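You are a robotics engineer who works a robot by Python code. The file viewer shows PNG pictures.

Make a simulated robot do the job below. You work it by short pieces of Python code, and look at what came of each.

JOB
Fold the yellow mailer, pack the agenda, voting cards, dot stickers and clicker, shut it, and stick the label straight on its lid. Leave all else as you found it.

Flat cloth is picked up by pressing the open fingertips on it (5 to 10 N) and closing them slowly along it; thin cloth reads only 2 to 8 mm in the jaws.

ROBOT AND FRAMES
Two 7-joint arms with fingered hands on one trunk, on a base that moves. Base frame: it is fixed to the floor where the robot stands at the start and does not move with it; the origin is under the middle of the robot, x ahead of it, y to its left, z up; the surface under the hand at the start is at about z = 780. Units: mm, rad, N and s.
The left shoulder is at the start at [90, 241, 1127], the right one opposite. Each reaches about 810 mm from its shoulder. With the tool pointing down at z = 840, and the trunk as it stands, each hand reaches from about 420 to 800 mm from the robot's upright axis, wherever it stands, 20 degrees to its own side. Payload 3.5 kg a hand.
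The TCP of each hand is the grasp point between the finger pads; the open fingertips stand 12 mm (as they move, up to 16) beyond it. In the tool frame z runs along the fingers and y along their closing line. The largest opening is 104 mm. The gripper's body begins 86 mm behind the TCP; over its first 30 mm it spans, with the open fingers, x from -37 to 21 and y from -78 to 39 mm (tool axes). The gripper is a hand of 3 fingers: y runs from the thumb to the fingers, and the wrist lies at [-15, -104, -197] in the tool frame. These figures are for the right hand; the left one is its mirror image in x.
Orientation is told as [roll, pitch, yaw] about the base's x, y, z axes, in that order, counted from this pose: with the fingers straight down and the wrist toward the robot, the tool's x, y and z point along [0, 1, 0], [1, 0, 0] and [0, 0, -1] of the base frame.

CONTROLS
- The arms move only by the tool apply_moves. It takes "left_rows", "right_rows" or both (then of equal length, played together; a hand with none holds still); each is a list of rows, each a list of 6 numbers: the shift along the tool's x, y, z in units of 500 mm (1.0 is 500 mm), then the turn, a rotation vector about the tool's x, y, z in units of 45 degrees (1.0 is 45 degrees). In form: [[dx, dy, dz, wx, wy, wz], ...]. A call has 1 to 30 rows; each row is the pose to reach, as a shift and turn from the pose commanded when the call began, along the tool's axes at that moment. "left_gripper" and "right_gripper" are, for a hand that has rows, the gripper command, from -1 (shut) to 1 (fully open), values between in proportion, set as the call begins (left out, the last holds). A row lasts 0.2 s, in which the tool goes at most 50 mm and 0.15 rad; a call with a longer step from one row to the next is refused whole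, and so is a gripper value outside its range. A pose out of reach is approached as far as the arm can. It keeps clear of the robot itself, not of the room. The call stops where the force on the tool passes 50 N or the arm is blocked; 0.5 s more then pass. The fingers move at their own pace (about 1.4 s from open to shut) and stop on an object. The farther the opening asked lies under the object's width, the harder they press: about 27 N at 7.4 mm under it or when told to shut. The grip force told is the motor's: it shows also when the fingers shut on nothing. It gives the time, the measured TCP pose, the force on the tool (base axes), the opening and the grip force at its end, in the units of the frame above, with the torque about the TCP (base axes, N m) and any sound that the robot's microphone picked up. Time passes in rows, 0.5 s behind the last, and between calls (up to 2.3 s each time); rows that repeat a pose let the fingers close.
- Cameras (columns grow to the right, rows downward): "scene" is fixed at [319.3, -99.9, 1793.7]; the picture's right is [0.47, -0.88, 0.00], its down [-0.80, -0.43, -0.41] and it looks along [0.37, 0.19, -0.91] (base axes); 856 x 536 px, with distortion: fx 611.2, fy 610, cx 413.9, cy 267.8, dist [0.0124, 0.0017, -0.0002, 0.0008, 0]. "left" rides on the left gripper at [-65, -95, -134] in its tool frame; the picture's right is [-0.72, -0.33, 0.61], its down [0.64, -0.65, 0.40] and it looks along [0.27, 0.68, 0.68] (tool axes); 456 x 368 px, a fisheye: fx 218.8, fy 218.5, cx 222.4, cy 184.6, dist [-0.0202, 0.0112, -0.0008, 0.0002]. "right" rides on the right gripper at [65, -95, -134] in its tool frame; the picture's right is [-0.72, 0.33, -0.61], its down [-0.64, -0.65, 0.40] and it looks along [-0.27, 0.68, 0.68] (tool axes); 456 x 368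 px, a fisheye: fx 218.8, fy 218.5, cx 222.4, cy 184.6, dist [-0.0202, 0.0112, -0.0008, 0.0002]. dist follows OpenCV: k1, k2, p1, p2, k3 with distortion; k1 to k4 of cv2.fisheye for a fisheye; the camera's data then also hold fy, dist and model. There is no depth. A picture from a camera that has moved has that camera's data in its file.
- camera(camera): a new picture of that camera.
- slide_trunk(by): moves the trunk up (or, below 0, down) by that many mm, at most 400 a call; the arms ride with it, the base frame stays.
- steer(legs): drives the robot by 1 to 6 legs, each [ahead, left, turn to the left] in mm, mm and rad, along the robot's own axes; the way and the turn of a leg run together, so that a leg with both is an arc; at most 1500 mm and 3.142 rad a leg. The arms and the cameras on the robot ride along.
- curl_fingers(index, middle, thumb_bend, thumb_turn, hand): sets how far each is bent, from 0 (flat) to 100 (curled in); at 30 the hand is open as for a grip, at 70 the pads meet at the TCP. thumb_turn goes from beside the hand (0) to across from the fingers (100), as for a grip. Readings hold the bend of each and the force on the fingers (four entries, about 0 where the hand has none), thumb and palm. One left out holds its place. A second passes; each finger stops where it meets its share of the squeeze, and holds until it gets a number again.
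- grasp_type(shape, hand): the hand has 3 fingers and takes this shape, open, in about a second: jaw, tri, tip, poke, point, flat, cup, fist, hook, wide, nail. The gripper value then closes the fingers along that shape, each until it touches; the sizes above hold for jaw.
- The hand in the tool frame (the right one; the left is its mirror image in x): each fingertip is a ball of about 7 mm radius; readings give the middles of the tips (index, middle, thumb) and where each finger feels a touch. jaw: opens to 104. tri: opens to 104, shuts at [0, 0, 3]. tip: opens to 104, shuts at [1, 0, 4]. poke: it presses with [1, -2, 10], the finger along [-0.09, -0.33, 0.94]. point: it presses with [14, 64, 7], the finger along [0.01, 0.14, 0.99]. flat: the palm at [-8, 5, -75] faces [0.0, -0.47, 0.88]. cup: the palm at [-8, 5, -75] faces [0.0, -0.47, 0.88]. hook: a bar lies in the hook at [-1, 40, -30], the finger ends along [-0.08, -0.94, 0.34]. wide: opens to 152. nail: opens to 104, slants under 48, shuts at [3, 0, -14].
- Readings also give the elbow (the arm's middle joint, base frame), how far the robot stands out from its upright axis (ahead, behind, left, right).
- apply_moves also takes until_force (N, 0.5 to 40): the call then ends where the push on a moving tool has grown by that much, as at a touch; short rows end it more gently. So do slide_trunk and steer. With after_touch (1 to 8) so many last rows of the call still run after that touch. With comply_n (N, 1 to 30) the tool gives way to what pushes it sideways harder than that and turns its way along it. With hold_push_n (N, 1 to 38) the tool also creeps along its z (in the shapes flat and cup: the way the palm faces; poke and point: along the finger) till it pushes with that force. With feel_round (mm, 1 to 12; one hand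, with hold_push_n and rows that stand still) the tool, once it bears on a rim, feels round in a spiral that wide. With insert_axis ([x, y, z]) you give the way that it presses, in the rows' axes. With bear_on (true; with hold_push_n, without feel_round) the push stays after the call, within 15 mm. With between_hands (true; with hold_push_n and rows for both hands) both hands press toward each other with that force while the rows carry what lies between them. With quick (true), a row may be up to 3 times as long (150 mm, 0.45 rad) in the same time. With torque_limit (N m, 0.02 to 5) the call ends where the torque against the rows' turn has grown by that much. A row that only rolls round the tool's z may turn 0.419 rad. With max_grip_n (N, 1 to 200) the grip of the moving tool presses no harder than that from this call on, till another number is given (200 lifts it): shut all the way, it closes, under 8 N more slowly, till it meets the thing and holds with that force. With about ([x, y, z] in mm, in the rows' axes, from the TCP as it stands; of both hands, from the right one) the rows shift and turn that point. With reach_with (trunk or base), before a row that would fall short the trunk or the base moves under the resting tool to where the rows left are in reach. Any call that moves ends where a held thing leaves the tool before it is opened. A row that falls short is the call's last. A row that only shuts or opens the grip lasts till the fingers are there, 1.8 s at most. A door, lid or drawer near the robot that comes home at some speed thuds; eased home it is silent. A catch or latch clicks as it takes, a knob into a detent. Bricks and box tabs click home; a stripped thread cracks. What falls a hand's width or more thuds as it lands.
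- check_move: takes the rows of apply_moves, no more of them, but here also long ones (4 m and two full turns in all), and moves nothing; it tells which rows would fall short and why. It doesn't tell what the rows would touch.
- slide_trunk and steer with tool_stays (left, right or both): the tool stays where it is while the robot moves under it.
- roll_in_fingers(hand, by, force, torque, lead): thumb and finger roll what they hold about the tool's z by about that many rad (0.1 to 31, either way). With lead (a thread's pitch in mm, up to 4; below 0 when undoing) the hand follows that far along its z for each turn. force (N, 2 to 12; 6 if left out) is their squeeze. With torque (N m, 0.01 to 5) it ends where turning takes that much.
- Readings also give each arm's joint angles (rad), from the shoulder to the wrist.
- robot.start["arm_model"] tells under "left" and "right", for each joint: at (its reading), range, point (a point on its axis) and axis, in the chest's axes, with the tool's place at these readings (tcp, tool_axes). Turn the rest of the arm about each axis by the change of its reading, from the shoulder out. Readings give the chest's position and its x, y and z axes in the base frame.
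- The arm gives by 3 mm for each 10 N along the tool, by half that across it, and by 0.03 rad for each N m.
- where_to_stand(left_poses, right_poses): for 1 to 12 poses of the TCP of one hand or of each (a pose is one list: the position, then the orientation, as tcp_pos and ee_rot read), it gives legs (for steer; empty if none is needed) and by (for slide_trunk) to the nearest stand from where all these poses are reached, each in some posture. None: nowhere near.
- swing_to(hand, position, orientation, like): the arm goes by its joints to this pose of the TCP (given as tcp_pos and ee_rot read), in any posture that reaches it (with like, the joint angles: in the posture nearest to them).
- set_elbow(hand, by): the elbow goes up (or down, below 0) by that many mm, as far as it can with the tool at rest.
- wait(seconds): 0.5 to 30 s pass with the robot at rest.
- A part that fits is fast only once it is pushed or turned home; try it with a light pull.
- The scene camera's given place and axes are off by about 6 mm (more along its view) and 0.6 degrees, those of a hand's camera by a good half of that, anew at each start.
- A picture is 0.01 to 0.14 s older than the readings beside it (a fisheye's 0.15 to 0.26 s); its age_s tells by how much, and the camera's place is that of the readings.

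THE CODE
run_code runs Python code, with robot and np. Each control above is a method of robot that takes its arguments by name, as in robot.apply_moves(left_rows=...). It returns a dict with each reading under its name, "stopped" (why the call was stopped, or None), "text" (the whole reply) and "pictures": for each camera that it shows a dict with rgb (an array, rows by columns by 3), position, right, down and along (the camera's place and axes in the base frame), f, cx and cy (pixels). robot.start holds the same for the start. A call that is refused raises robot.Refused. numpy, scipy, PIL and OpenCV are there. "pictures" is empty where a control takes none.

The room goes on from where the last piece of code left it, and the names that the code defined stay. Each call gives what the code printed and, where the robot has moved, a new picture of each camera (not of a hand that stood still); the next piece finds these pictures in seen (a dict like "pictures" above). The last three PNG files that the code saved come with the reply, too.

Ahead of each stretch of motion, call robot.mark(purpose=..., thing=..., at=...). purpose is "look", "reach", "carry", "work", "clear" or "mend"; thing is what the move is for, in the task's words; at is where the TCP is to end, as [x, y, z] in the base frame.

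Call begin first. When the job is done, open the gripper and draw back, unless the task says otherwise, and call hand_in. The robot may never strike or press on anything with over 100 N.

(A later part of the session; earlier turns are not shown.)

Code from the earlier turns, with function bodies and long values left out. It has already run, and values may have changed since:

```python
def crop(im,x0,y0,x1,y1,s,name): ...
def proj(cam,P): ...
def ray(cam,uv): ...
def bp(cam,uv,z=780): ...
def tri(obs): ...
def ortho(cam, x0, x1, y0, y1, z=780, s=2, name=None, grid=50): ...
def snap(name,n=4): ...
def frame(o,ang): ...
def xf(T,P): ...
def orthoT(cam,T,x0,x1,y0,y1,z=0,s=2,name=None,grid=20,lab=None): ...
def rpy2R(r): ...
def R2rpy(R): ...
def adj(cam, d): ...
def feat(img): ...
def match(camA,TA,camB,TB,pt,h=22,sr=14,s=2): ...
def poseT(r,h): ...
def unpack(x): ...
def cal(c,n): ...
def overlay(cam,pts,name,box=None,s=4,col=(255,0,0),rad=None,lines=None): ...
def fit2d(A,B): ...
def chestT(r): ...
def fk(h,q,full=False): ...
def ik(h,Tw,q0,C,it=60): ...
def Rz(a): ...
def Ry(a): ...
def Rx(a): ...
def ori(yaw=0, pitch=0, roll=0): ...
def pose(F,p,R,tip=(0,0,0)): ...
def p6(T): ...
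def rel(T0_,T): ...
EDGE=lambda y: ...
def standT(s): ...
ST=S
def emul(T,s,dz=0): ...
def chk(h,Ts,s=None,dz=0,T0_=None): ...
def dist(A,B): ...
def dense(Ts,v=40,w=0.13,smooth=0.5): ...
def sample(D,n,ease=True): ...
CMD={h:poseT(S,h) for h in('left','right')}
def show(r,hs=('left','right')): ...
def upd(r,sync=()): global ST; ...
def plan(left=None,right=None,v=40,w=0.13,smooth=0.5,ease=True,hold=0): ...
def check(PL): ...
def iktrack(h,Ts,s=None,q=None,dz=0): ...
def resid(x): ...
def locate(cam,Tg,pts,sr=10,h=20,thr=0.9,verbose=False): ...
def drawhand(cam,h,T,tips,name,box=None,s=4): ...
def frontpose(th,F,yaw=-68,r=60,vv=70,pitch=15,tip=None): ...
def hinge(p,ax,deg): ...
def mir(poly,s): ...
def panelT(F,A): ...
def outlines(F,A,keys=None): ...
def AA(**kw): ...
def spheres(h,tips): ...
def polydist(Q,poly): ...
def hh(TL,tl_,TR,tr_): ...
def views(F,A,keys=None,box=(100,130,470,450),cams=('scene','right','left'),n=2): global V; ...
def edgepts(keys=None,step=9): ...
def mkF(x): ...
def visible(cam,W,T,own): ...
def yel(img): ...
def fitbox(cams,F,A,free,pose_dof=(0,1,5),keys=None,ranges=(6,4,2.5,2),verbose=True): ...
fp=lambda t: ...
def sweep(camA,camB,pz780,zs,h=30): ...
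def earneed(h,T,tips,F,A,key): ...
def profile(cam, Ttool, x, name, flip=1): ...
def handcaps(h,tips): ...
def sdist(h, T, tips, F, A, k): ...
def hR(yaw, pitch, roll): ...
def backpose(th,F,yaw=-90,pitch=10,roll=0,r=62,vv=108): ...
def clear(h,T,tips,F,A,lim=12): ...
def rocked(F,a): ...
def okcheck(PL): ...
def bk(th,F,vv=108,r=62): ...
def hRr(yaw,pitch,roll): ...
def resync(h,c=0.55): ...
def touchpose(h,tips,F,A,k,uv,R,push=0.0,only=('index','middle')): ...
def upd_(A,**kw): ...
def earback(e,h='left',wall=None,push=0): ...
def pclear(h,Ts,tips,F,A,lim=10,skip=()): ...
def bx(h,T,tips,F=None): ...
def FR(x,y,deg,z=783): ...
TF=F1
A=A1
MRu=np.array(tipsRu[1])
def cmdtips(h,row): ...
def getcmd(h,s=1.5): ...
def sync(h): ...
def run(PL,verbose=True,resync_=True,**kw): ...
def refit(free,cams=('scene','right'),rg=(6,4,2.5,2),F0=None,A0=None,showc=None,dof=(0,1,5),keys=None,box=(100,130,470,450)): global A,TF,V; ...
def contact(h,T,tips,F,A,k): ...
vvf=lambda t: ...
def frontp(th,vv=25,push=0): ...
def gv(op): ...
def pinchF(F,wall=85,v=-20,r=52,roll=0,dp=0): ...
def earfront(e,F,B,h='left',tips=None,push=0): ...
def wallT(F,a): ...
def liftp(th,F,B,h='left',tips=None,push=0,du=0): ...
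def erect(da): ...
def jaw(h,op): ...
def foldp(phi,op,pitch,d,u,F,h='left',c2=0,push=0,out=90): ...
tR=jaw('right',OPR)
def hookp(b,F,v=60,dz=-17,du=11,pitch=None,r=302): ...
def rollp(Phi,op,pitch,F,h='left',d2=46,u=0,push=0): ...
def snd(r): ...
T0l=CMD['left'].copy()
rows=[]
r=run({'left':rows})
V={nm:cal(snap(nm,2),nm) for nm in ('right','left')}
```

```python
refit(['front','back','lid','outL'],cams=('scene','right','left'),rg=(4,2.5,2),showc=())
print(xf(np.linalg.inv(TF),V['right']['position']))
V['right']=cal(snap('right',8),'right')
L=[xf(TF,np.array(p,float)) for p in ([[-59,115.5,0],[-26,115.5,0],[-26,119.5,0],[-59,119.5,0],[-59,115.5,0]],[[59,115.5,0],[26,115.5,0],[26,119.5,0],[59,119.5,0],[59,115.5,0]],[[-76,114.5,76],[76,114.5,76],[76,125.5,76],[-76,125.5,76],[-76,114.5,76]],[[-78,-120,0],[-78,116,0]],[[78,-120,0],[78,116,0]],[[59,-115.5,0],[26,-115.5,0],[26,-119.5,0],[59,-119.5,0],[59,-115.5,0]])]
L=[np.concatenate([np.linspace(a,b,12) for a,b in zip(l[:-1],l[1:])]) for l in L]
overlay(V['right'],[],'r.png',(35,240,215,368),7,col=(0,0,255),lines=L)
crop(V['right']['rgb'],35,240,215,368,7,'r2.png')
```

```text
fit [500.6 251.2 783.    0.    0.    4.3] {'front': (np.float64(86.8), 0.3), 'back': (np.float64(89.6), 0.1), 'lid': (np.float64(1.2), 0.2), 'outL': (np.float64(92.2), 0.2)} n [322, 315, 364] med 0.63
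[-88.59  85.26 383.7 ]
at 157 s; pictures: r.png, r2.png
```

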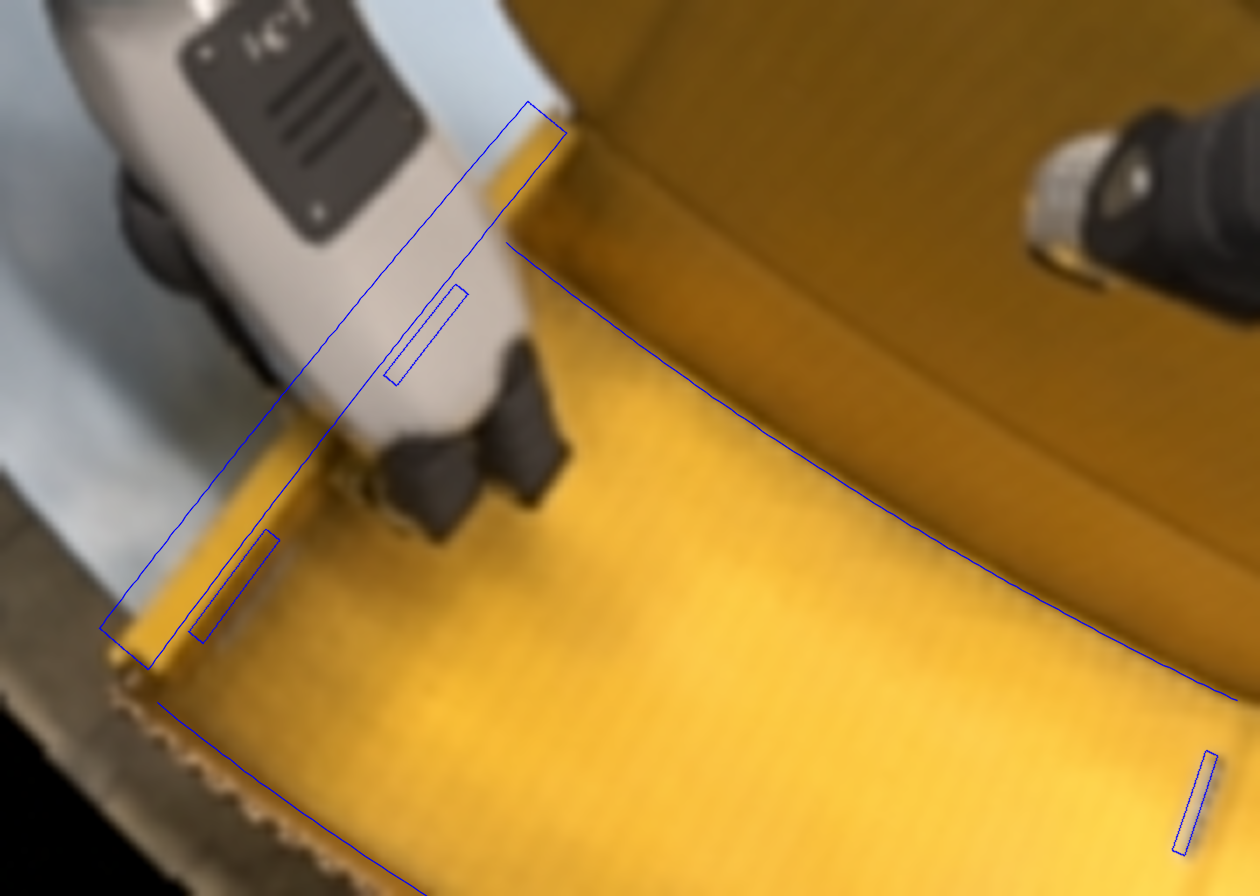

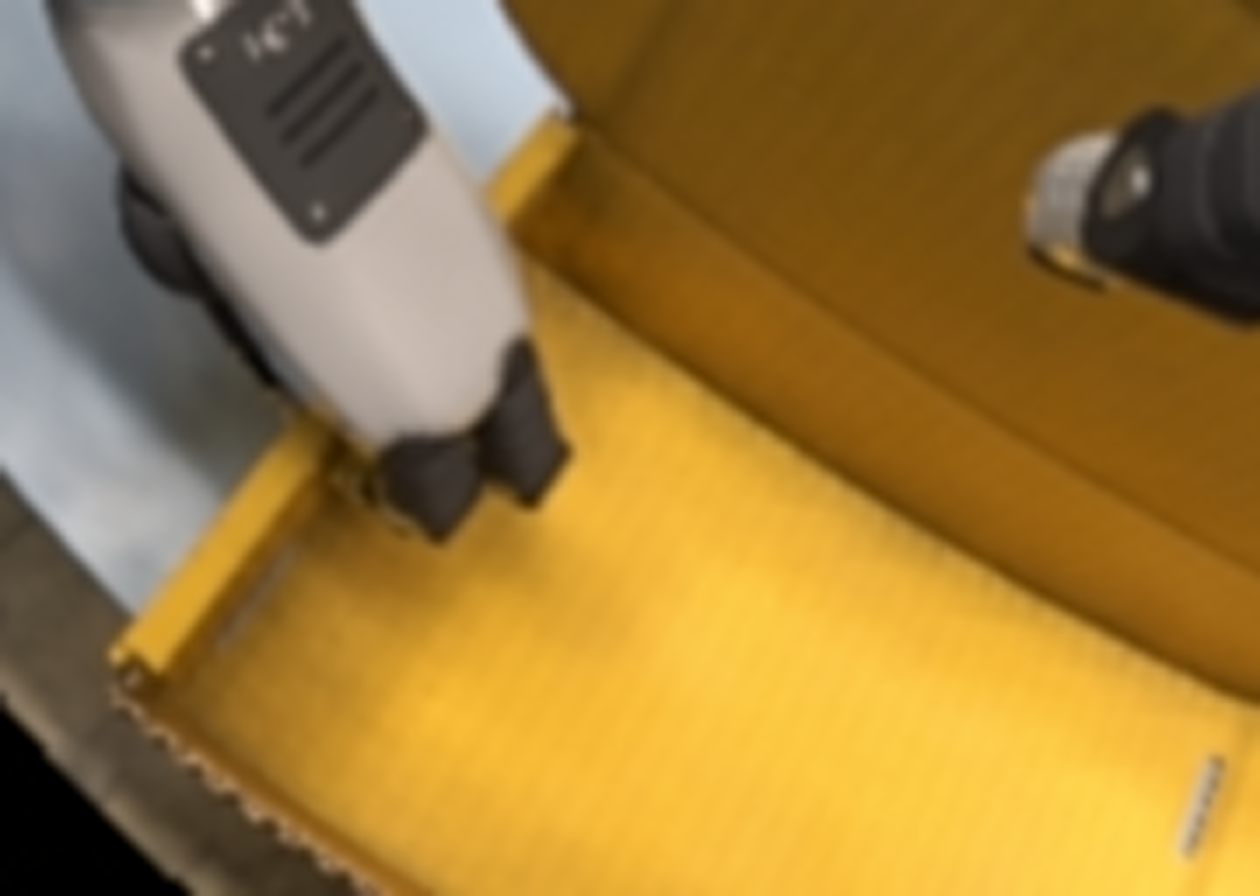

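```python
LOG=[]
def snap(name,n=4):
    rs=[robot.camera(camera=name) for _ in range(n)]
    for r_ in rs:
        x=[l for l in r_['text'].split('\n') if any(w in l.lower() for w in ('sound','heard','click','thud','crack'))]
        if x: print('camera reply:',x);LOG.append(x)
    cs=[r_['pictures'][name] for r_ in rs]
    c=dict(cs[-1]); c['rgb']=np.mean([k['rgb'].astype(float) for k in cs],0).round().astype(np.uint8); return c
print(robot.camera(camera='right')['text'][:600])
r=run({'left':[CMD['left']]*2},left_gripper=gv(40));print(snd(r))
print(ST['left_fingertips'],ST.get('left_touch'),bx('left',poseT(ST,'left'),ST['left_fingertips']))
V={nm:cal(snap(nm,4),nm) for nm in ('right','left')}
crop(V['left']['rgb'],200,70,330,220,8,'l2.png')
crop(V['right']['rgb'],35,240,215,368,7,'r2.png')
```

```text
taken
!! off by left [7.28 0.02]
t 159.4 stopped: None sound: []
  left [491.9 382.1 811.2] [  0.17  -1.03 -86.46] F [0.5, -0.7, 0.0] open 41.7 g 0.0 ff [0.0, 0.0, 0.0, 0.1, 0.0, 0.0] q [ 0.93  0.53 -0.66  1.57  1.33 -1.43 -0.83]
['t: 159.4']
[[-6.0, 28.5, 4.9], [11.3, 27.0, 3.5], [0.2, -27.4, 2.9]] None [[-5.0, 103.0, 24.0], [12.0, 104.0, 25.0], [2.0, 158.0, 25.0]]
at 159 s; pictures: scene, left, l2.png, r2.png
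```

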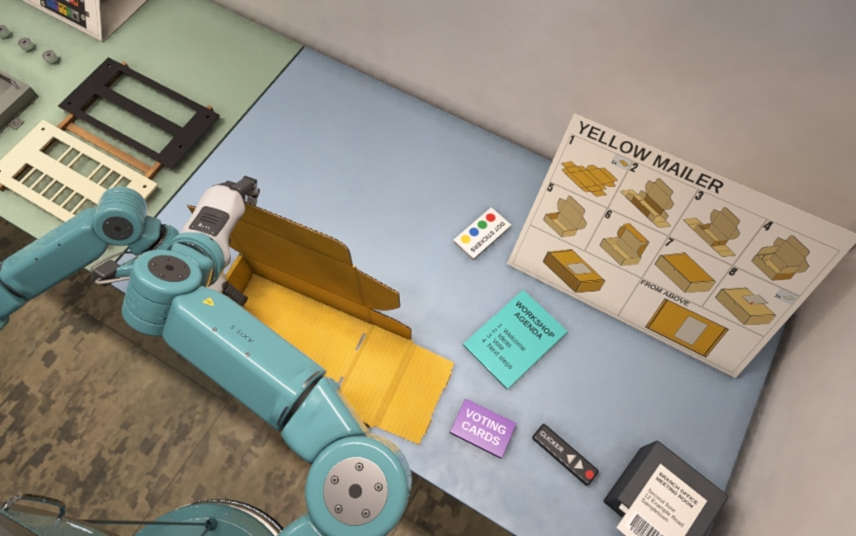

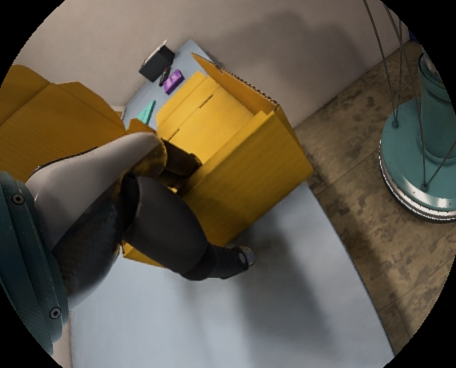

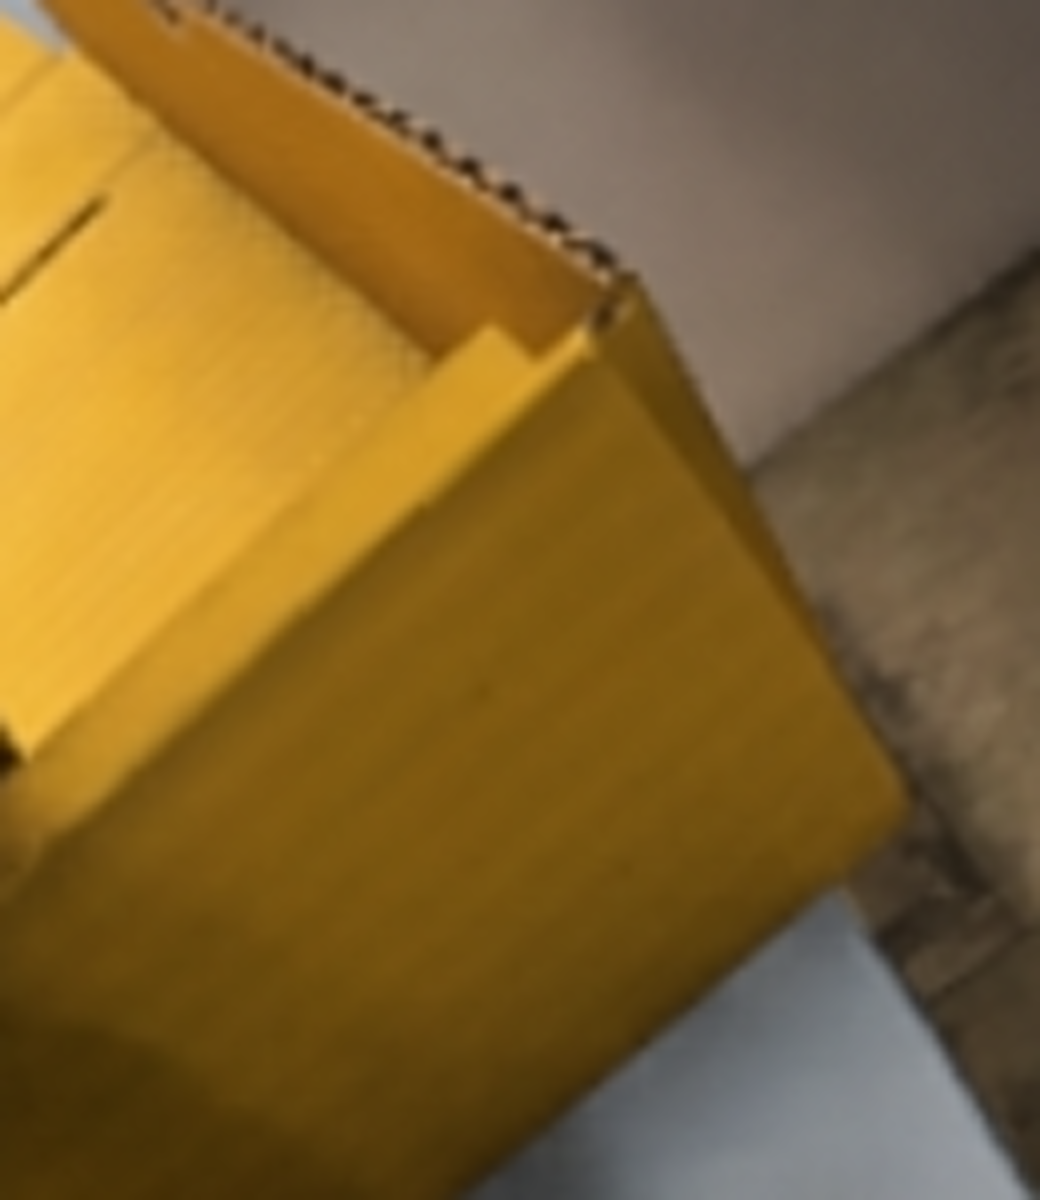

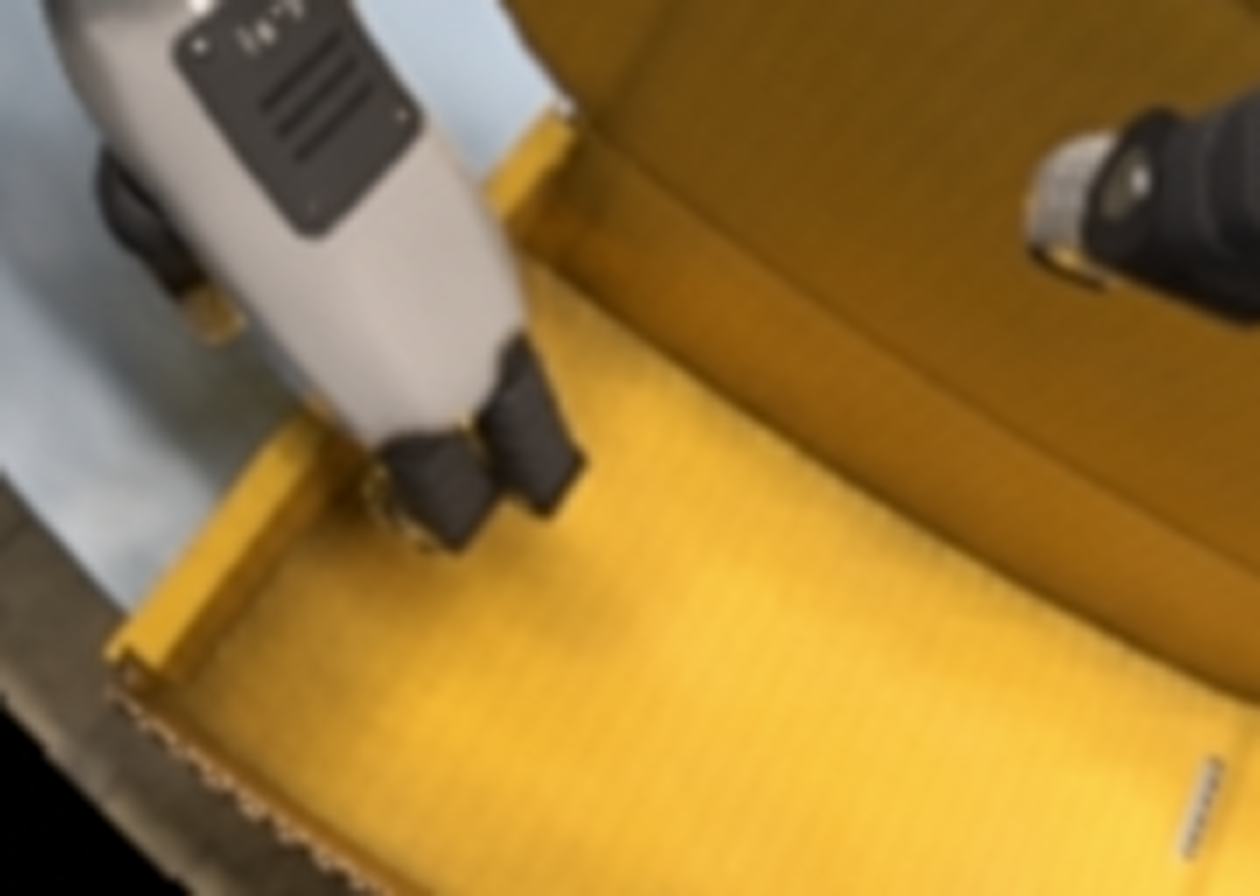

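```python
tl=ST['left_fingertips'];mid=np.mean(np.array(tl[:2],float),0)
Rp=ori(-90,16)
way=[pose(TF,[3,104,70],ori(-90,8),mid),pose(TF,[2,106,92],ori(-90,14),mid),pose(TF,[0,118,93],Rp,mid),pose(TF,[0,118,87],Rp,mid)]
PL=plan(left=way,v=22,smooth=0.15)
for T in PL['left']: print(bx('left',T,tl),clear('left',T,tl,TF,A,6),hh(T,tl,poseT(ST,'right'),tR))
print(okcheck(PL))
```

```text
[[-6.0, 103.0, 28.0], [12.0, 105.0, 29.0], [1.0, 159.0, 28.0]] ['inL-middle 1'] ('palm', 'thumb', 125)
[[-6.0, 103.0, 51.0], [12.0, 105.0, 53.0], [1.0, 159.0, 48.0]] ['topL-index 5', 'inL-middle 0'] ('palm', 'thumb', 108)
[[-6.0, 104.0, 75.0], [11.0, 105.0, 76.0], [0.0, 159.0, 68.0]] ['topL-middle -0', 'inL-middle -1'] ('palm', 'thumb', 93)
[[-8.0, 112.0, 92.0], [9.0, 114.0, 93.0], [-2.0, 167.0, 79.0]] [] ('palm', 'thumb', 94)
[[-9.0, 117.0, 87.0], [9.0, 119.0, 87.0], [-2.0, 171.0, 73.0]] ['outL-index 5', 'topL-index 4', 'inL-index 6'] ('palm', 'thumb', 103)
left 5 every row is in reach
True
at 159 s; pictures: scene
```

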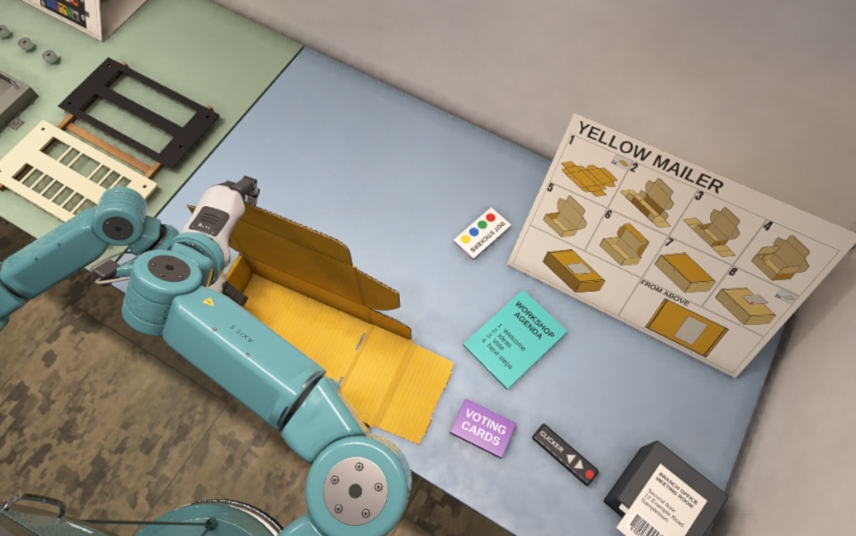

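```python
way=[pose(TF,[3,97,45],ori(-90,3),mid),pose(TF,[3,97,75],ori(-90,10),mid),pose(TF,[2,102,94],ori(-90,14),mid),pose(TF,[0,116.5,94],Rp,mid),pose(TF,[0,116.5,86],Rp,mid)]
PL=plan(left=way,v=20,smooth=0.15)
robot.mark(purpose='work',thing='top of the left side wall (press the tabs home)',at=[float(x) for x in way[-1][:3,3]])
r=run(PL);print(bx('left',poseT(ST,'left'),ST['left_fingertips']))
rows=[pose(TF,[0,116.5,z],Rp,mid) for z in (81,76,71,66,62,59)]
r=run({'left':rows},until_force=18);print(r['text'].split('\n')[0],snd(r))
print(ST['left_fingertips'],ST.get('left_touch'),bx('left',poseT(ST,'left'),ST['left_fingertips']),bx('left',poseT(ST,'left'),[t for t in ST.get('left_touch',[]) if t]))
V={nm:cal(snap(nm,4),nm) for nm in ('right','left')}
crop(V['right']['rgb'],35,240,215,368,7,'r2.png')
```

```text
t 161.0 stopped: None sound: []
  left [487.3 393.7 864.8] [  0.   -16.1  -85.66] F [0.0, 0.5, 0.1] open 41.3 g 0.1 ff [0.0, 0.0, 0.1, 0.0, 0.0, 0.0] q [ 0.85  0.6  -0.47  1.63  1.56 -1.4  -0.92]
[[-8.0, 115.0, 86.0], [9.0, 116.0, 86.0], [-2.0, 169.0, 71.0]]
t 162.4 stopped: stopped in row 5 (left hand): the force on the tool changed by as much as was asked; the commanded pose now lies on the row's line, as far along as the tool got sound: ['heard: click, click']
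  left [489.8 394.6 861.8] [  0.52 -16.9  -86.06] F [0.6, -0.2, 3.1] open 39.7 g 0.0 ff [0.0, 3.1, 0.0, 0.1, 0.0, 0.0] q [ 0.83  0.59 -0.46  1.62  1.57 -1.39 -0.94]
t: 162.4 ['t: 162.4', 'heard: click, click', "stopped in row 5 (left hand): the force on the tool changed by as much as was asked; the commanded pose now lies on the row's line, as far along as the tool got"]
[[-5.8, 27.6, 3.8], [12.4, 26.8, 4.8], [0.5, -28.1, 2.8]] [None, [11.7, 24.6, 11.2], None] [[-6.0, 116.0, 83.0], [12.0, 117.0, 82.0], [1.0, 170.0, 68.0]] [[12.0, 117.0, 75.0]]
at 162 s; pictures: scene, left, r2.png
```

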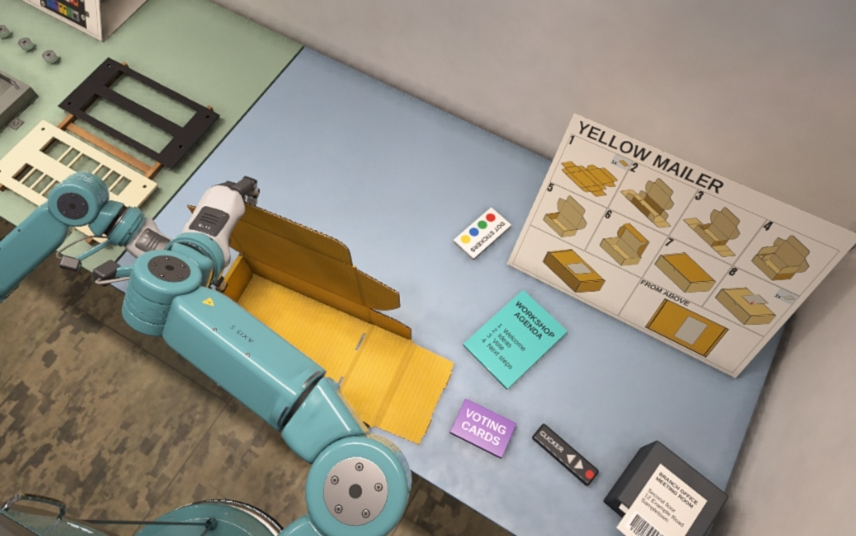

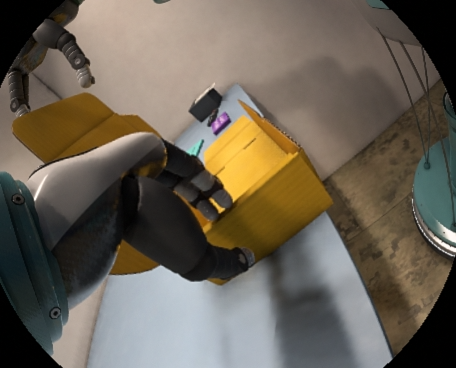

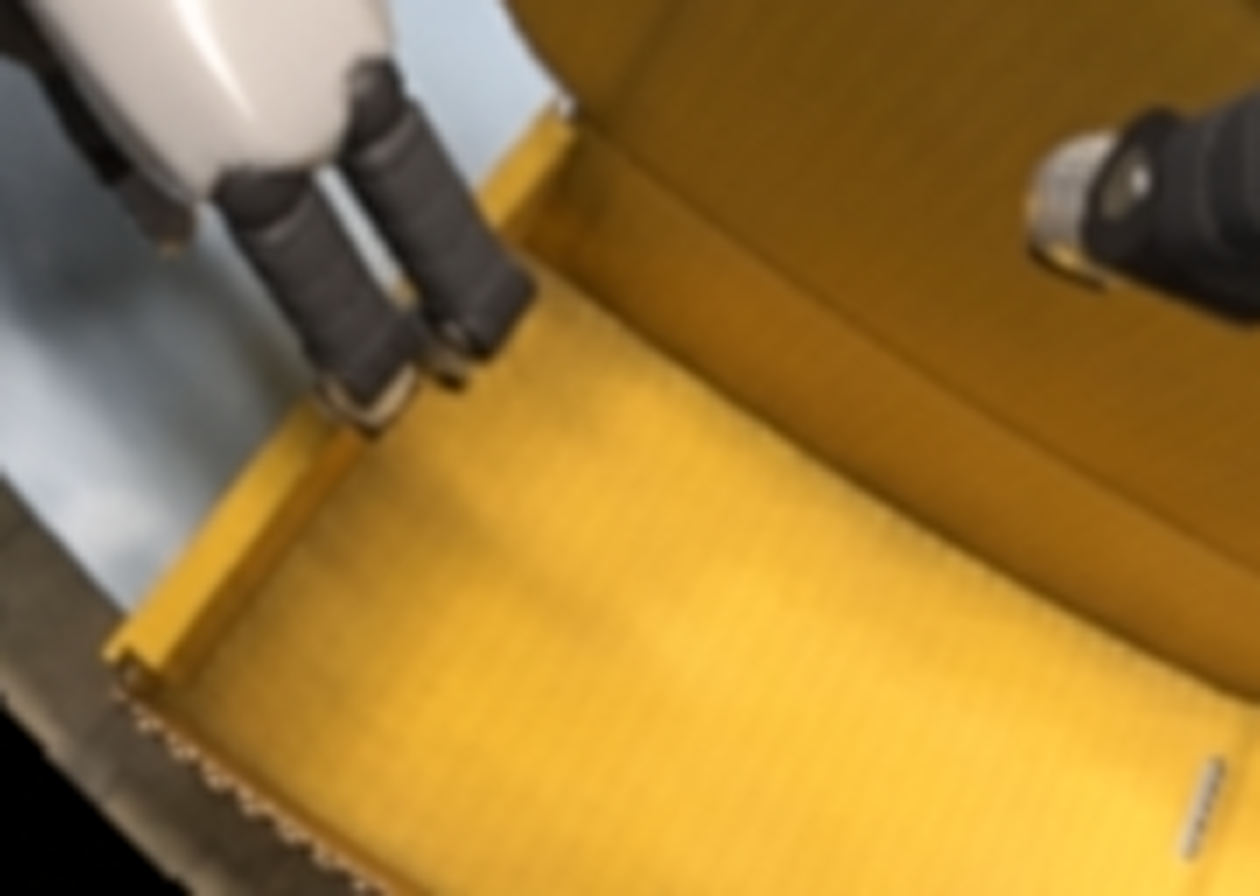

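```python
refit(['front','back','lid'],cams=('scene','right','left'),A0=upd_(A,outL=91,topL=90,inL=88,fearL=90,bearL=90),rg=(4,2.5,2),showc=())
TFm=frame([0,0,783],np.radians(-9.7));pp=np.array([EDGE(312)+4,312,783]);TFm[:3,3]=pp-TFm[:3,:3]@np.array([-80,20,0]);print(TFm[:3,3])
print('panel corners',xf(TFm,np.array([[76,-283,0],[-74,-280,0]],float)).round(),'edge',EDGE(xf(TFm,[-74,-280,0])[1]))
tipsRf=[[11.6,95.5,-25.4],[-10.9,105.5,-20.3],[40.1,57.3,-47.4]]
def earbackR(e,F,B,push=0):
    B=dict(B);B['bearR']=e
    yaw=np.interp(e,[0,40,90,178],[101,100,90,70]);pitch=np.interp(e,[0,90,178],[16,10,8]);roll=np.interp(e,[0,50,178],[15,0,-10])
    return touchpose('right',tipsRf,F,B,'bearR',(80+np.interp(e,[0,60,178],[34,34,36]),-(121+np.interp(e,[0,120,178],[48,48,50]))),hR(yaw,pitch,-roll),push)
Bm=upd_(A,front=89,back=89)
for e in (0,20,40,60,90,120,150,176):
    T=earbackR(e,TFm,Bm);B=upd_(Bm,bearR=e)
    print(e,contact('right',T,tipsRf,TFm,B,'bearR'),clear('right',T,tipsRf,TFm,B,14))
gL=pinchF(TFm,89,v=20,r=50,roll=-20,dp=-3)
Bm2=upd_(Bm,bearR=88)
for e in (0,30,60,90,120,150,165,176):
    T=earfront(e,TFm,Bm2,'right',tipsRf);B=upd_(Bm2,fearR=e)
    print(e,contact('right',T,tipsRf,TFm,B,'fearR'),clear('right',T,tipsRf,TFm,B,14),hh(gL,jaw('left',3),T,tipsRf))
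print(chk('right',[pose(TFm,[60,-200,250],hRr(60,15,0),MRu)]+[earbackR(e,TFm,Bm) for e in (0,40,90,150,176)]+[earfront(e,TFm,Bm2,'right',tipsRf) for e in (0,60,120,176)]+[liftp(t,TFm,Bm2,'right',tipsRf) for t in (0,30,60,92)])['text'].split('\n')[0][:400])
iktrack('right',[pose(TFm,[60,-200,250],hRr(60,15,0),MRu)]+[earbackR(e,TFm,Bm) for e in (0,90,176)])
```

```text
fit [501.1 251.2 783.    0.    0.    4.2] {'front': (np.float64(87.3), 0.3), 'back': (np.float64(89.6), 0.2), 'lid': (np.float64(1.1), 0.2)} n [332, 319, 283] med 0.65
[502.35 278.81 783.  ]
panel corners [[530. -13. 783.]
 [382.  15. 783.]] edge 411.2958428968422
0 ('index', [112.0, -178.0, -10.0], 1.2) ['bearR-index 1']
20 ('index', [113.0, -180.0, -10.0], 1.2) ['bearR-index 1']
40 ('index', [115.0, -181.0, -10.0], 1.2) ['bearR-index 1']
60 ('middle', [113.0, -157.0, -10.0], 1.2) ['bearR-middle 1']
90 ('middle', [113.0, -158.0, -10.0], 1.2) ['bearR-middle 1']
120 ('middle', [113.0, -160.0, -10.0], 1.2) ['bearR-middle 1']
150 ('middle', [113.0, -165.0, -10.0], 1.2) ['bearR-middle 1']
176 ('middle', [113.0, -170.0, -10.0], 1.2) ['back-middle 6', 'bearR-middle 1']
0 ('middle', [-113.0, -167.0, -10.0], 1.2) ['fearR-middle 1'] ('index', 'middle', 167)
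30 ('middle', [-114.0, -173.0, -10.0], 1.2) ['fearR-middle 1'] ('index', 'middle', 171)
60 ('middle', [-116.0, -178.0, -10.0], 1.2) ['fearR-middle 1'] ('index', 'middle', 162)
90 ('middle', [-117.0, -180.0, -10.0], 1.2) ['fearR-middle 1'] ('index', 'index', 138)
120 ('index', [-128.0, -160.0, -10.0], 1.2) ['fearR-index 1'] ('index', 'index', 113)
150 ('index', [-129.0, -164.0, -10.0], 1.2) ['front-thumb 3', 'fearR-index 1'] ('index', 'index', 90)
165 ('index', [-130.0, -167.0, -10.0], 1.2) ['front-thumb 3', 'fearR-index 1'] ('index', 'middle', 79)
176 ('index', [-130.0, -169.0, -10.0], 1.2) ['front-thumb 5', 'fearR-index 1'] ('index', 'middle', 71)
right hand would fall short: row 2 (row 2: the arm is stretched; short by 25.0 mm and 0.087 rad; another posture of the arm reaches the last pose; with reach_with the robot looks for a place from which the rows are in reach)
    [ 1.73  1.33 -1.44  2.01  1.86 -0.78 -0.33] 0 0.0 elbow [ 134. -264. 1128.] wrist [ 373. -121. 1154.]
    [ 1.4   0.42 -1.4   0.35  2.37 -1.4  -2.16] 17 0.04 elbow [ 311.  -82. 1029.] wrist [ 570. -139.  940.]
    [ 1.35  0.85 -1.49  1.35  2.19 -0.91 -1.28] 0 0.0 elbow [ 239. -190. 1040.] wrist [487. -93. 954.]
    [ 1.54  0.82 -1.8   1.66  1.78 -0.45 -0.35] 0 0.0 elbow [ 256. -184. 1070.] wrist [445.  -9. 961.]
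at 162 s; pictures: scene
```

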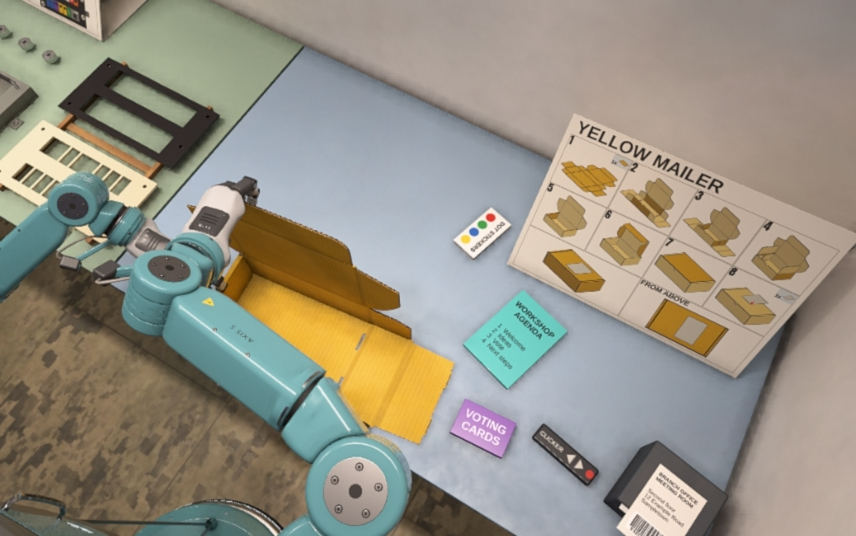

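```python
def earbackR(e,F,B,push=0):
    B=dict(B);B['bearR']=e
    yaw=np.interp(e,[0,40,90,178],[87,88,86,70]);pitch=np.interp(e,[0,90,178],[12,10,8]);roll=np.interp(e,[0,50,178],[12,0,-10])
    return touchpose('right',tipsRf,F,B,'bearR',(80+np.interp(e,[0,60,178],[34,34,36]),-(121+np.interp(e,[0,40,120,178],[50,46,48,50]))),hR(yaw,pitch,-roll),push)
for e in (0,10,20,40,60,90):
    T=earbackR(e,TFm,Bm);B=upd_(Bm,bearR=e)
    print(e,contact('right',T,tipsRf,TFm,B,'bearR'),clear('right',T,tipsRf,TFm,B,14),bx('right',T,tipsRf,TFm))
preE=earbackR(0,TFm,Bm,push=-8);park=preE.copy();park[:3,3]+=TFm[:3,:3]@np.array([-25,-70,70])
print(clear('right',park,tipsRf,TFm,Bm,40),clear('right',park,tipsRf,TF,A,40),bx('right',park,tipsRf,TFm))
side=preE.copy();side[:3,3]+=TFm[:3,:3]@np.array([0,-45,15])
print(chk('right',[pose(TFm,[60,-200,250],hRr(60,15,0),MRu),park,side,preE]+[earbackR(e,TFm,Bm) for e in (0,40,90,150,176)]+[earfront(e,TFm,Bm2,'right',tipsRf) for e in (0,60,120,176)]+[liftp(t,TFm,Bm2,'right',tipsRf) for t in (0,30,60,92)])['text'].split('\n')[0][:400])
iktrack('right',[pose(TFm,[60,-200,250],hRr(60,15,0),MRu),park,side,preE])
```

```text
0 ('index', [130.0, -199.0, -10.0], 1.2) ['bearR-index 1'] [[92.0, -177.0, 33.0], [114.0, -165.0, 34.0], [64.0, -220.0, 42.0]]
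10 ('index', [114.0, -178.0, -10.0], 1.2) ['bearR-index 1'] [[81.0, -179.0, 34.0], [103.0, -167.0, 34.0], [52.0, -221.0, 43.0]]
20 ('index', [114.0, -178.0, -10.0], 1.2) ['bearR-index 1'] [[71.0, -178.0, 34.0], [93.0, -167.0, 34.0], [42.0, -221.0, 45.0]]
40 ('index', [115.0, -178.0, -10.0], 1.2) ['bearR-index 1'] [[52.0, -172.0, 35.0], [74.0, -161.0, 33.0], [22.0, -213.0, 49.0]]
60 ('index', [116.0, -180.0, -10.0], 1.2) ['bearR-index 1'] [[35.0, -159.0, 36.0], [58.0, -150.0, 33.0], [4.0, -199.0, 51.0]]
90 ('middle', [113.0, -157.0, -10.0], 1.2) ['bearR-middle 1'] [[22.0, -140.0, 37.0], [45.0, -131.0, 33.0], [-10.0, -178.0, 54.0]]
[] [] [[75.0, -247.0, 103.0], [97.0, -235.0, 104.0], [47.0, -290.0, 111.0]]
every row is in reach
    [ 1.73  1.33 -1.44  2.01  1.86 -0.78 -0.33] 0 0.0 elbow [ 134. -264. 1128.] wrist [ 373. -121. 1154.]
    [ 1.45  0.91 -1.4   1.05  2.31 -1.18 -1.7 ] 0 0.0 elbow [ 235. -203. 1067.] wrist [ 511. -206. 1017.]
    [ 1.38  0.69 -1.39  0.73  2.33 -1.2  -1.85] 0 0.0 elbow [ 272. -155. 1039.] wrist [ 540. -186.  962.]
    [ 1.36  0.63 -1.41  0.78  2.31 -1.1  -1.79] 0 0.0 elbow [ 280. -140. 1031.] wrist [ 547. -141.  947.]
at 162 s; pictures: scene
```

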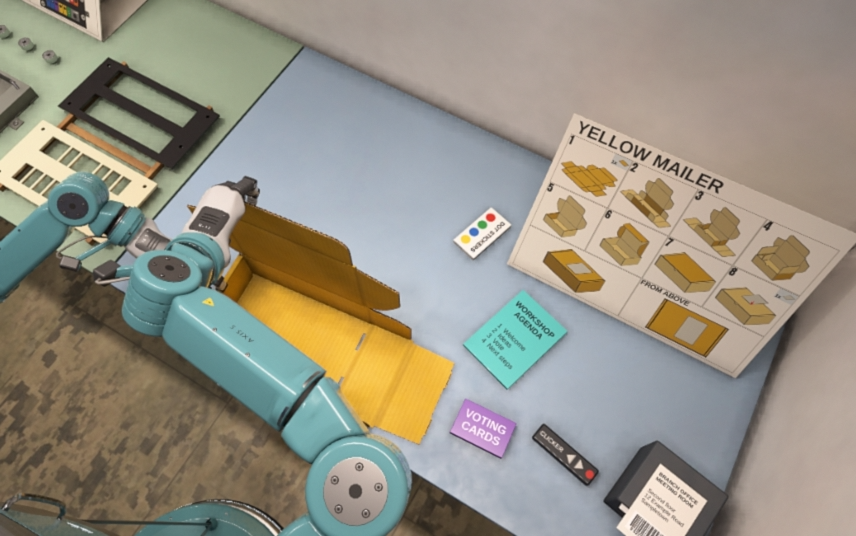

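```python
sync('left');sync('right')
Tu=CMD['right'].copy();Tu[:3,3]+=TF[:3,:3]@np.array([5,-12,42])
wayR=[Tu,pose(TF,[45,-110,315],ori(35,14,4),np.mean(tR[:2],0)),pose(TFm,[60,-225,200],hRr(68,13,6),MRu),park]
Tl1=CMD['left'].copy();Tl1[2,3]+=28
gL0=pinchF(TF,A['front'],v=20,r=50,roll=-20,dp=0)
wayL=[Tl1,pose(TF,[-50,95,122],ori(-45,8,-10)),pinchF(TF,A['front'],v=40,r=108,roll=-20,dp=0),gL0]
PL=plan(left=wayL,right=wayR,smooth=0.3)
tl=jaw('left',42)
pcl=pclear('left',PL['left'][1:],tl,TF,A,15);pcr=pclear('right',PL['right'][1:],tR,TF,A,20);print(pcl,pcr)
mh=min(hh(a,tl,b,tR)[2] for a,b in zip(PL['left'],PL['right']));print(mh)
robot.mark(purpose='reach',thing='front wall of the yellow mailer, to hold the box',at=[float(x) for x in gL0[:3,3]])
if okcheck(PL) and mh>40 and min([v[0] for v in list(pcl.values())+list(pcr.values())]+[99])>4:
    r=run(PL)
    r=upd(robot.grasp_type(shape='flat',hand='right'));sync('right')
    r=run({'left':[CMD['left']]},left_gripper=-1);print(snd(r),ST['left_fingertips'],ST.get('left_touch'))
    refit(['front','back','lid'],cams=('scene','left'),rg=(4,2.5,2))
```

```text
{} {'tuck-index': (10.0, 0.06), 'tuck-middle': (7.0, 0.12)}
109
left 16 every row is in reach
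right 16 every row is in reach
t 166.2 stopped: None sound: []
  left [417.3 264.4 833.1] [-20.    -2.58   4.3 ] F [-0.3, -0.2, 0.0] open 40.2 g 0.0 ff [0.1, 0.1, 0.0, 0.1, 0.0, 0.1] q [ 0.59  0.24 -0.85  2.21  0.02 -1.65  1.17]
  right [543.9 -67.2 844.9] [-10.89 -11.52  85.31] F [0.7, 0.7, -0.4] open 72.1 g 0.1 ff [0.0, 0.0, 0.0, 0.1, 0.0, 0.1] q [ 1.37  0.89 -1.24  1.03  2.21 -1.23 -1.67]
t 169.2 stopped: None sound: []
  left [417.3 264.5 833.2] [-20.    -2.58   4.24] F [-1.1, -0.3, -0.3] open 0.1 g 27.0 ff [6.3, 5.8, 0.1, 0.0, 12.5, 0.1] q [ 0.59  0.24 -0.85  2.21  0.02 -1.65  1.17]
['t: 169.2'] [[-5.8, 3.7, 3.1], [11.0, 3.5, 3.7], [-0.3, -9.0, 2.9]] [[-6.3, -1.0, 2.9], [10.9, -0.9, 3.5], [-0.2, -3.6, 3.2]]
fit [498.2 252.7 783.    0.    0.    4.3] {'front': (np.float64(86.2), 0.2), 'back': (np.float64(89.2), 0.2), 'lid': (np.float64(1.1), 0.2)} n [464, 294] med 0.75
at 169 s; pictures: scene, right, left, s.png, l.png
```

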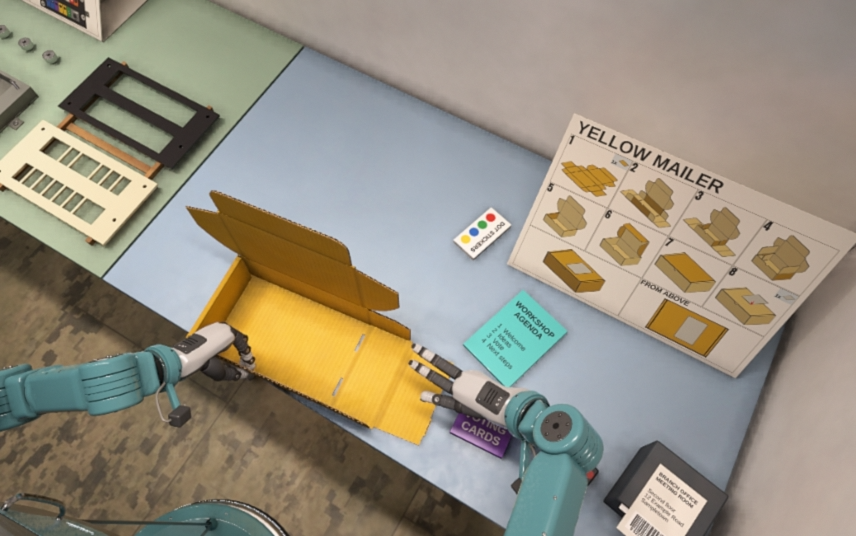

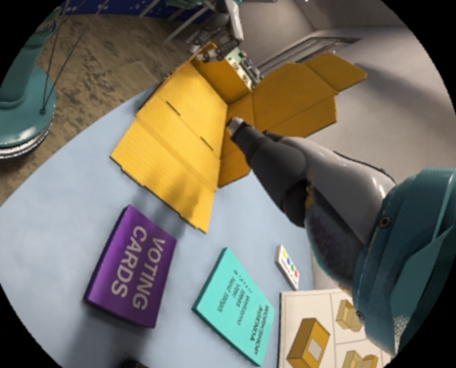

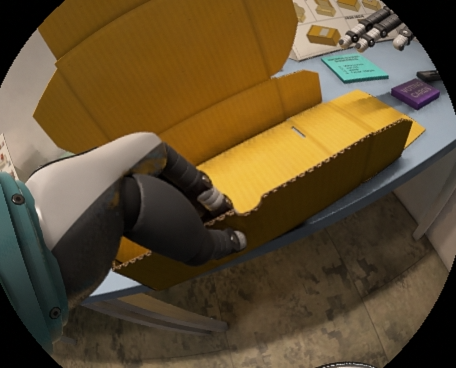

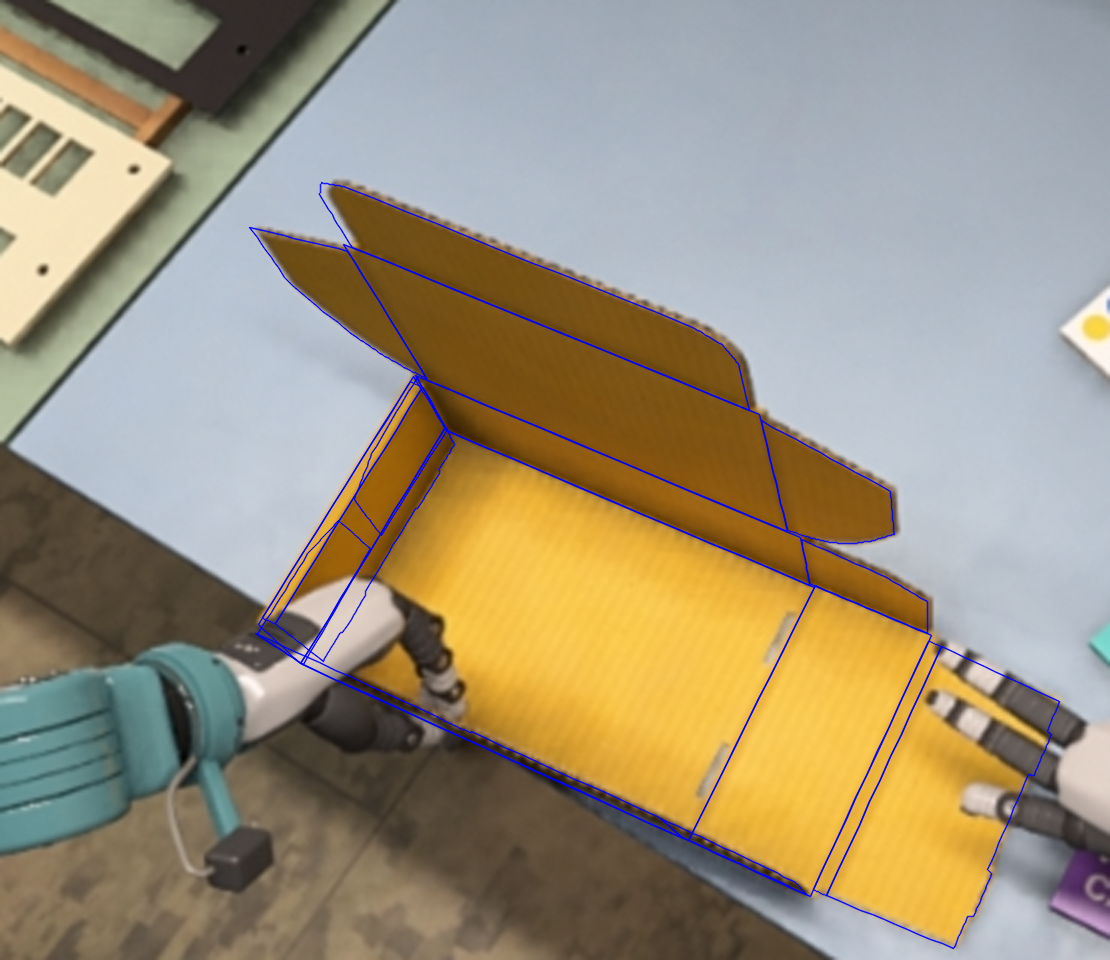

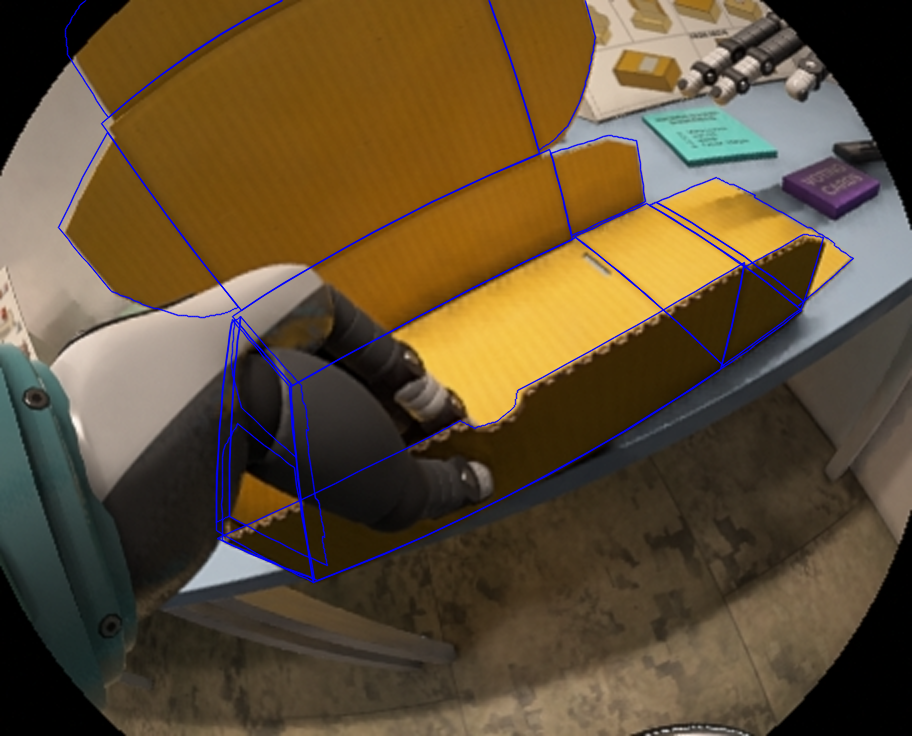

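```python
print(ST['right_fingertips'])
TFm2=frame([0,0,783],np.radians(-10.4));TFm2[:3,3]=pp-TFm2[:3,:3]@np.array([-80,20,0])
sync('left');goal=TFm2@np.linalg.inv(TF)@CMD['left']
PL=plan(left=[goal],right=[side],v=14,w=0.045)
for dz in (5,9):
    g2=goal.copy();g2[2,3]-=dz;PL['left'].append(g2);PL['right'].append(side)
robot.mark(purpose='carry',thing='yellow mailer (turn its right side over the table edge)',at=[float(x) for x in goal[:3,3]])
if okcheck(PL):
    r=run(PL)
    refit(['front','back','lid'],cams=('scene','left'),F0=TFm,rg=(8,6,4,2.5,2),showc=('scene',))
    print(ST['right_fingertips'],bx('right',poseT(ST,'right'),ST['right_fingertips']))
    c=xf(TF,[-74,-280,0]);print('overhang',EDGE(c[1])-c[0])
```

```text
[[11.7, 96.1, -23.8], [-10.8, 106.3, -19.5], [40.9, 56.1, -46.6]]
left 9 every row is in reach
right 9 every row is in reach
!! off by left [8.29 0.01]
t 171.5 stopped: None sound: []
  left [427.3 310.1 832.3] [-20.17  -3.38 -10.66] F [0.5, -0.2, 14.8] open 0.1 g 26.6 ff [17.4, 12.0, 0.0, 0.0, 28.5, 0.1] q [ 0.59  0.48 -0.72  2.23  0.39 -1.4   0.94]
  right [572.3 -47.1 790.4] [-10.89 -11.4   85.2 ] F [0.7, 0.4, 0.2] open 0.0 g 0.1 ff [0.1, 0.0, 0.0, 0.0, 0.0, 0.0] q [ 1.32  0.68 -1.23  0.73  2.19 -1.23 -1.81]
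fit [508.1 287.6 783.    0.    0.   -3.3] {'front': (np.float64(85.8), 0.2), 'back': (np.float64(89.9), 0.2), 'lid': (np.float64(-0.3), 0.3)} n [456, 299] med 0.6
[[11.7, 96.1, -23.8], [-10.8, 106.3, -19.5], [39.8, 55.9, -47.3]] [[70.0, -240.0, 47.0], [93.0, -231.0, 49.0], [37.0, -282.0, 57.0]]
overhang -6.764073436962406
at 172 s; pictures: scene, right, left, s.png
```

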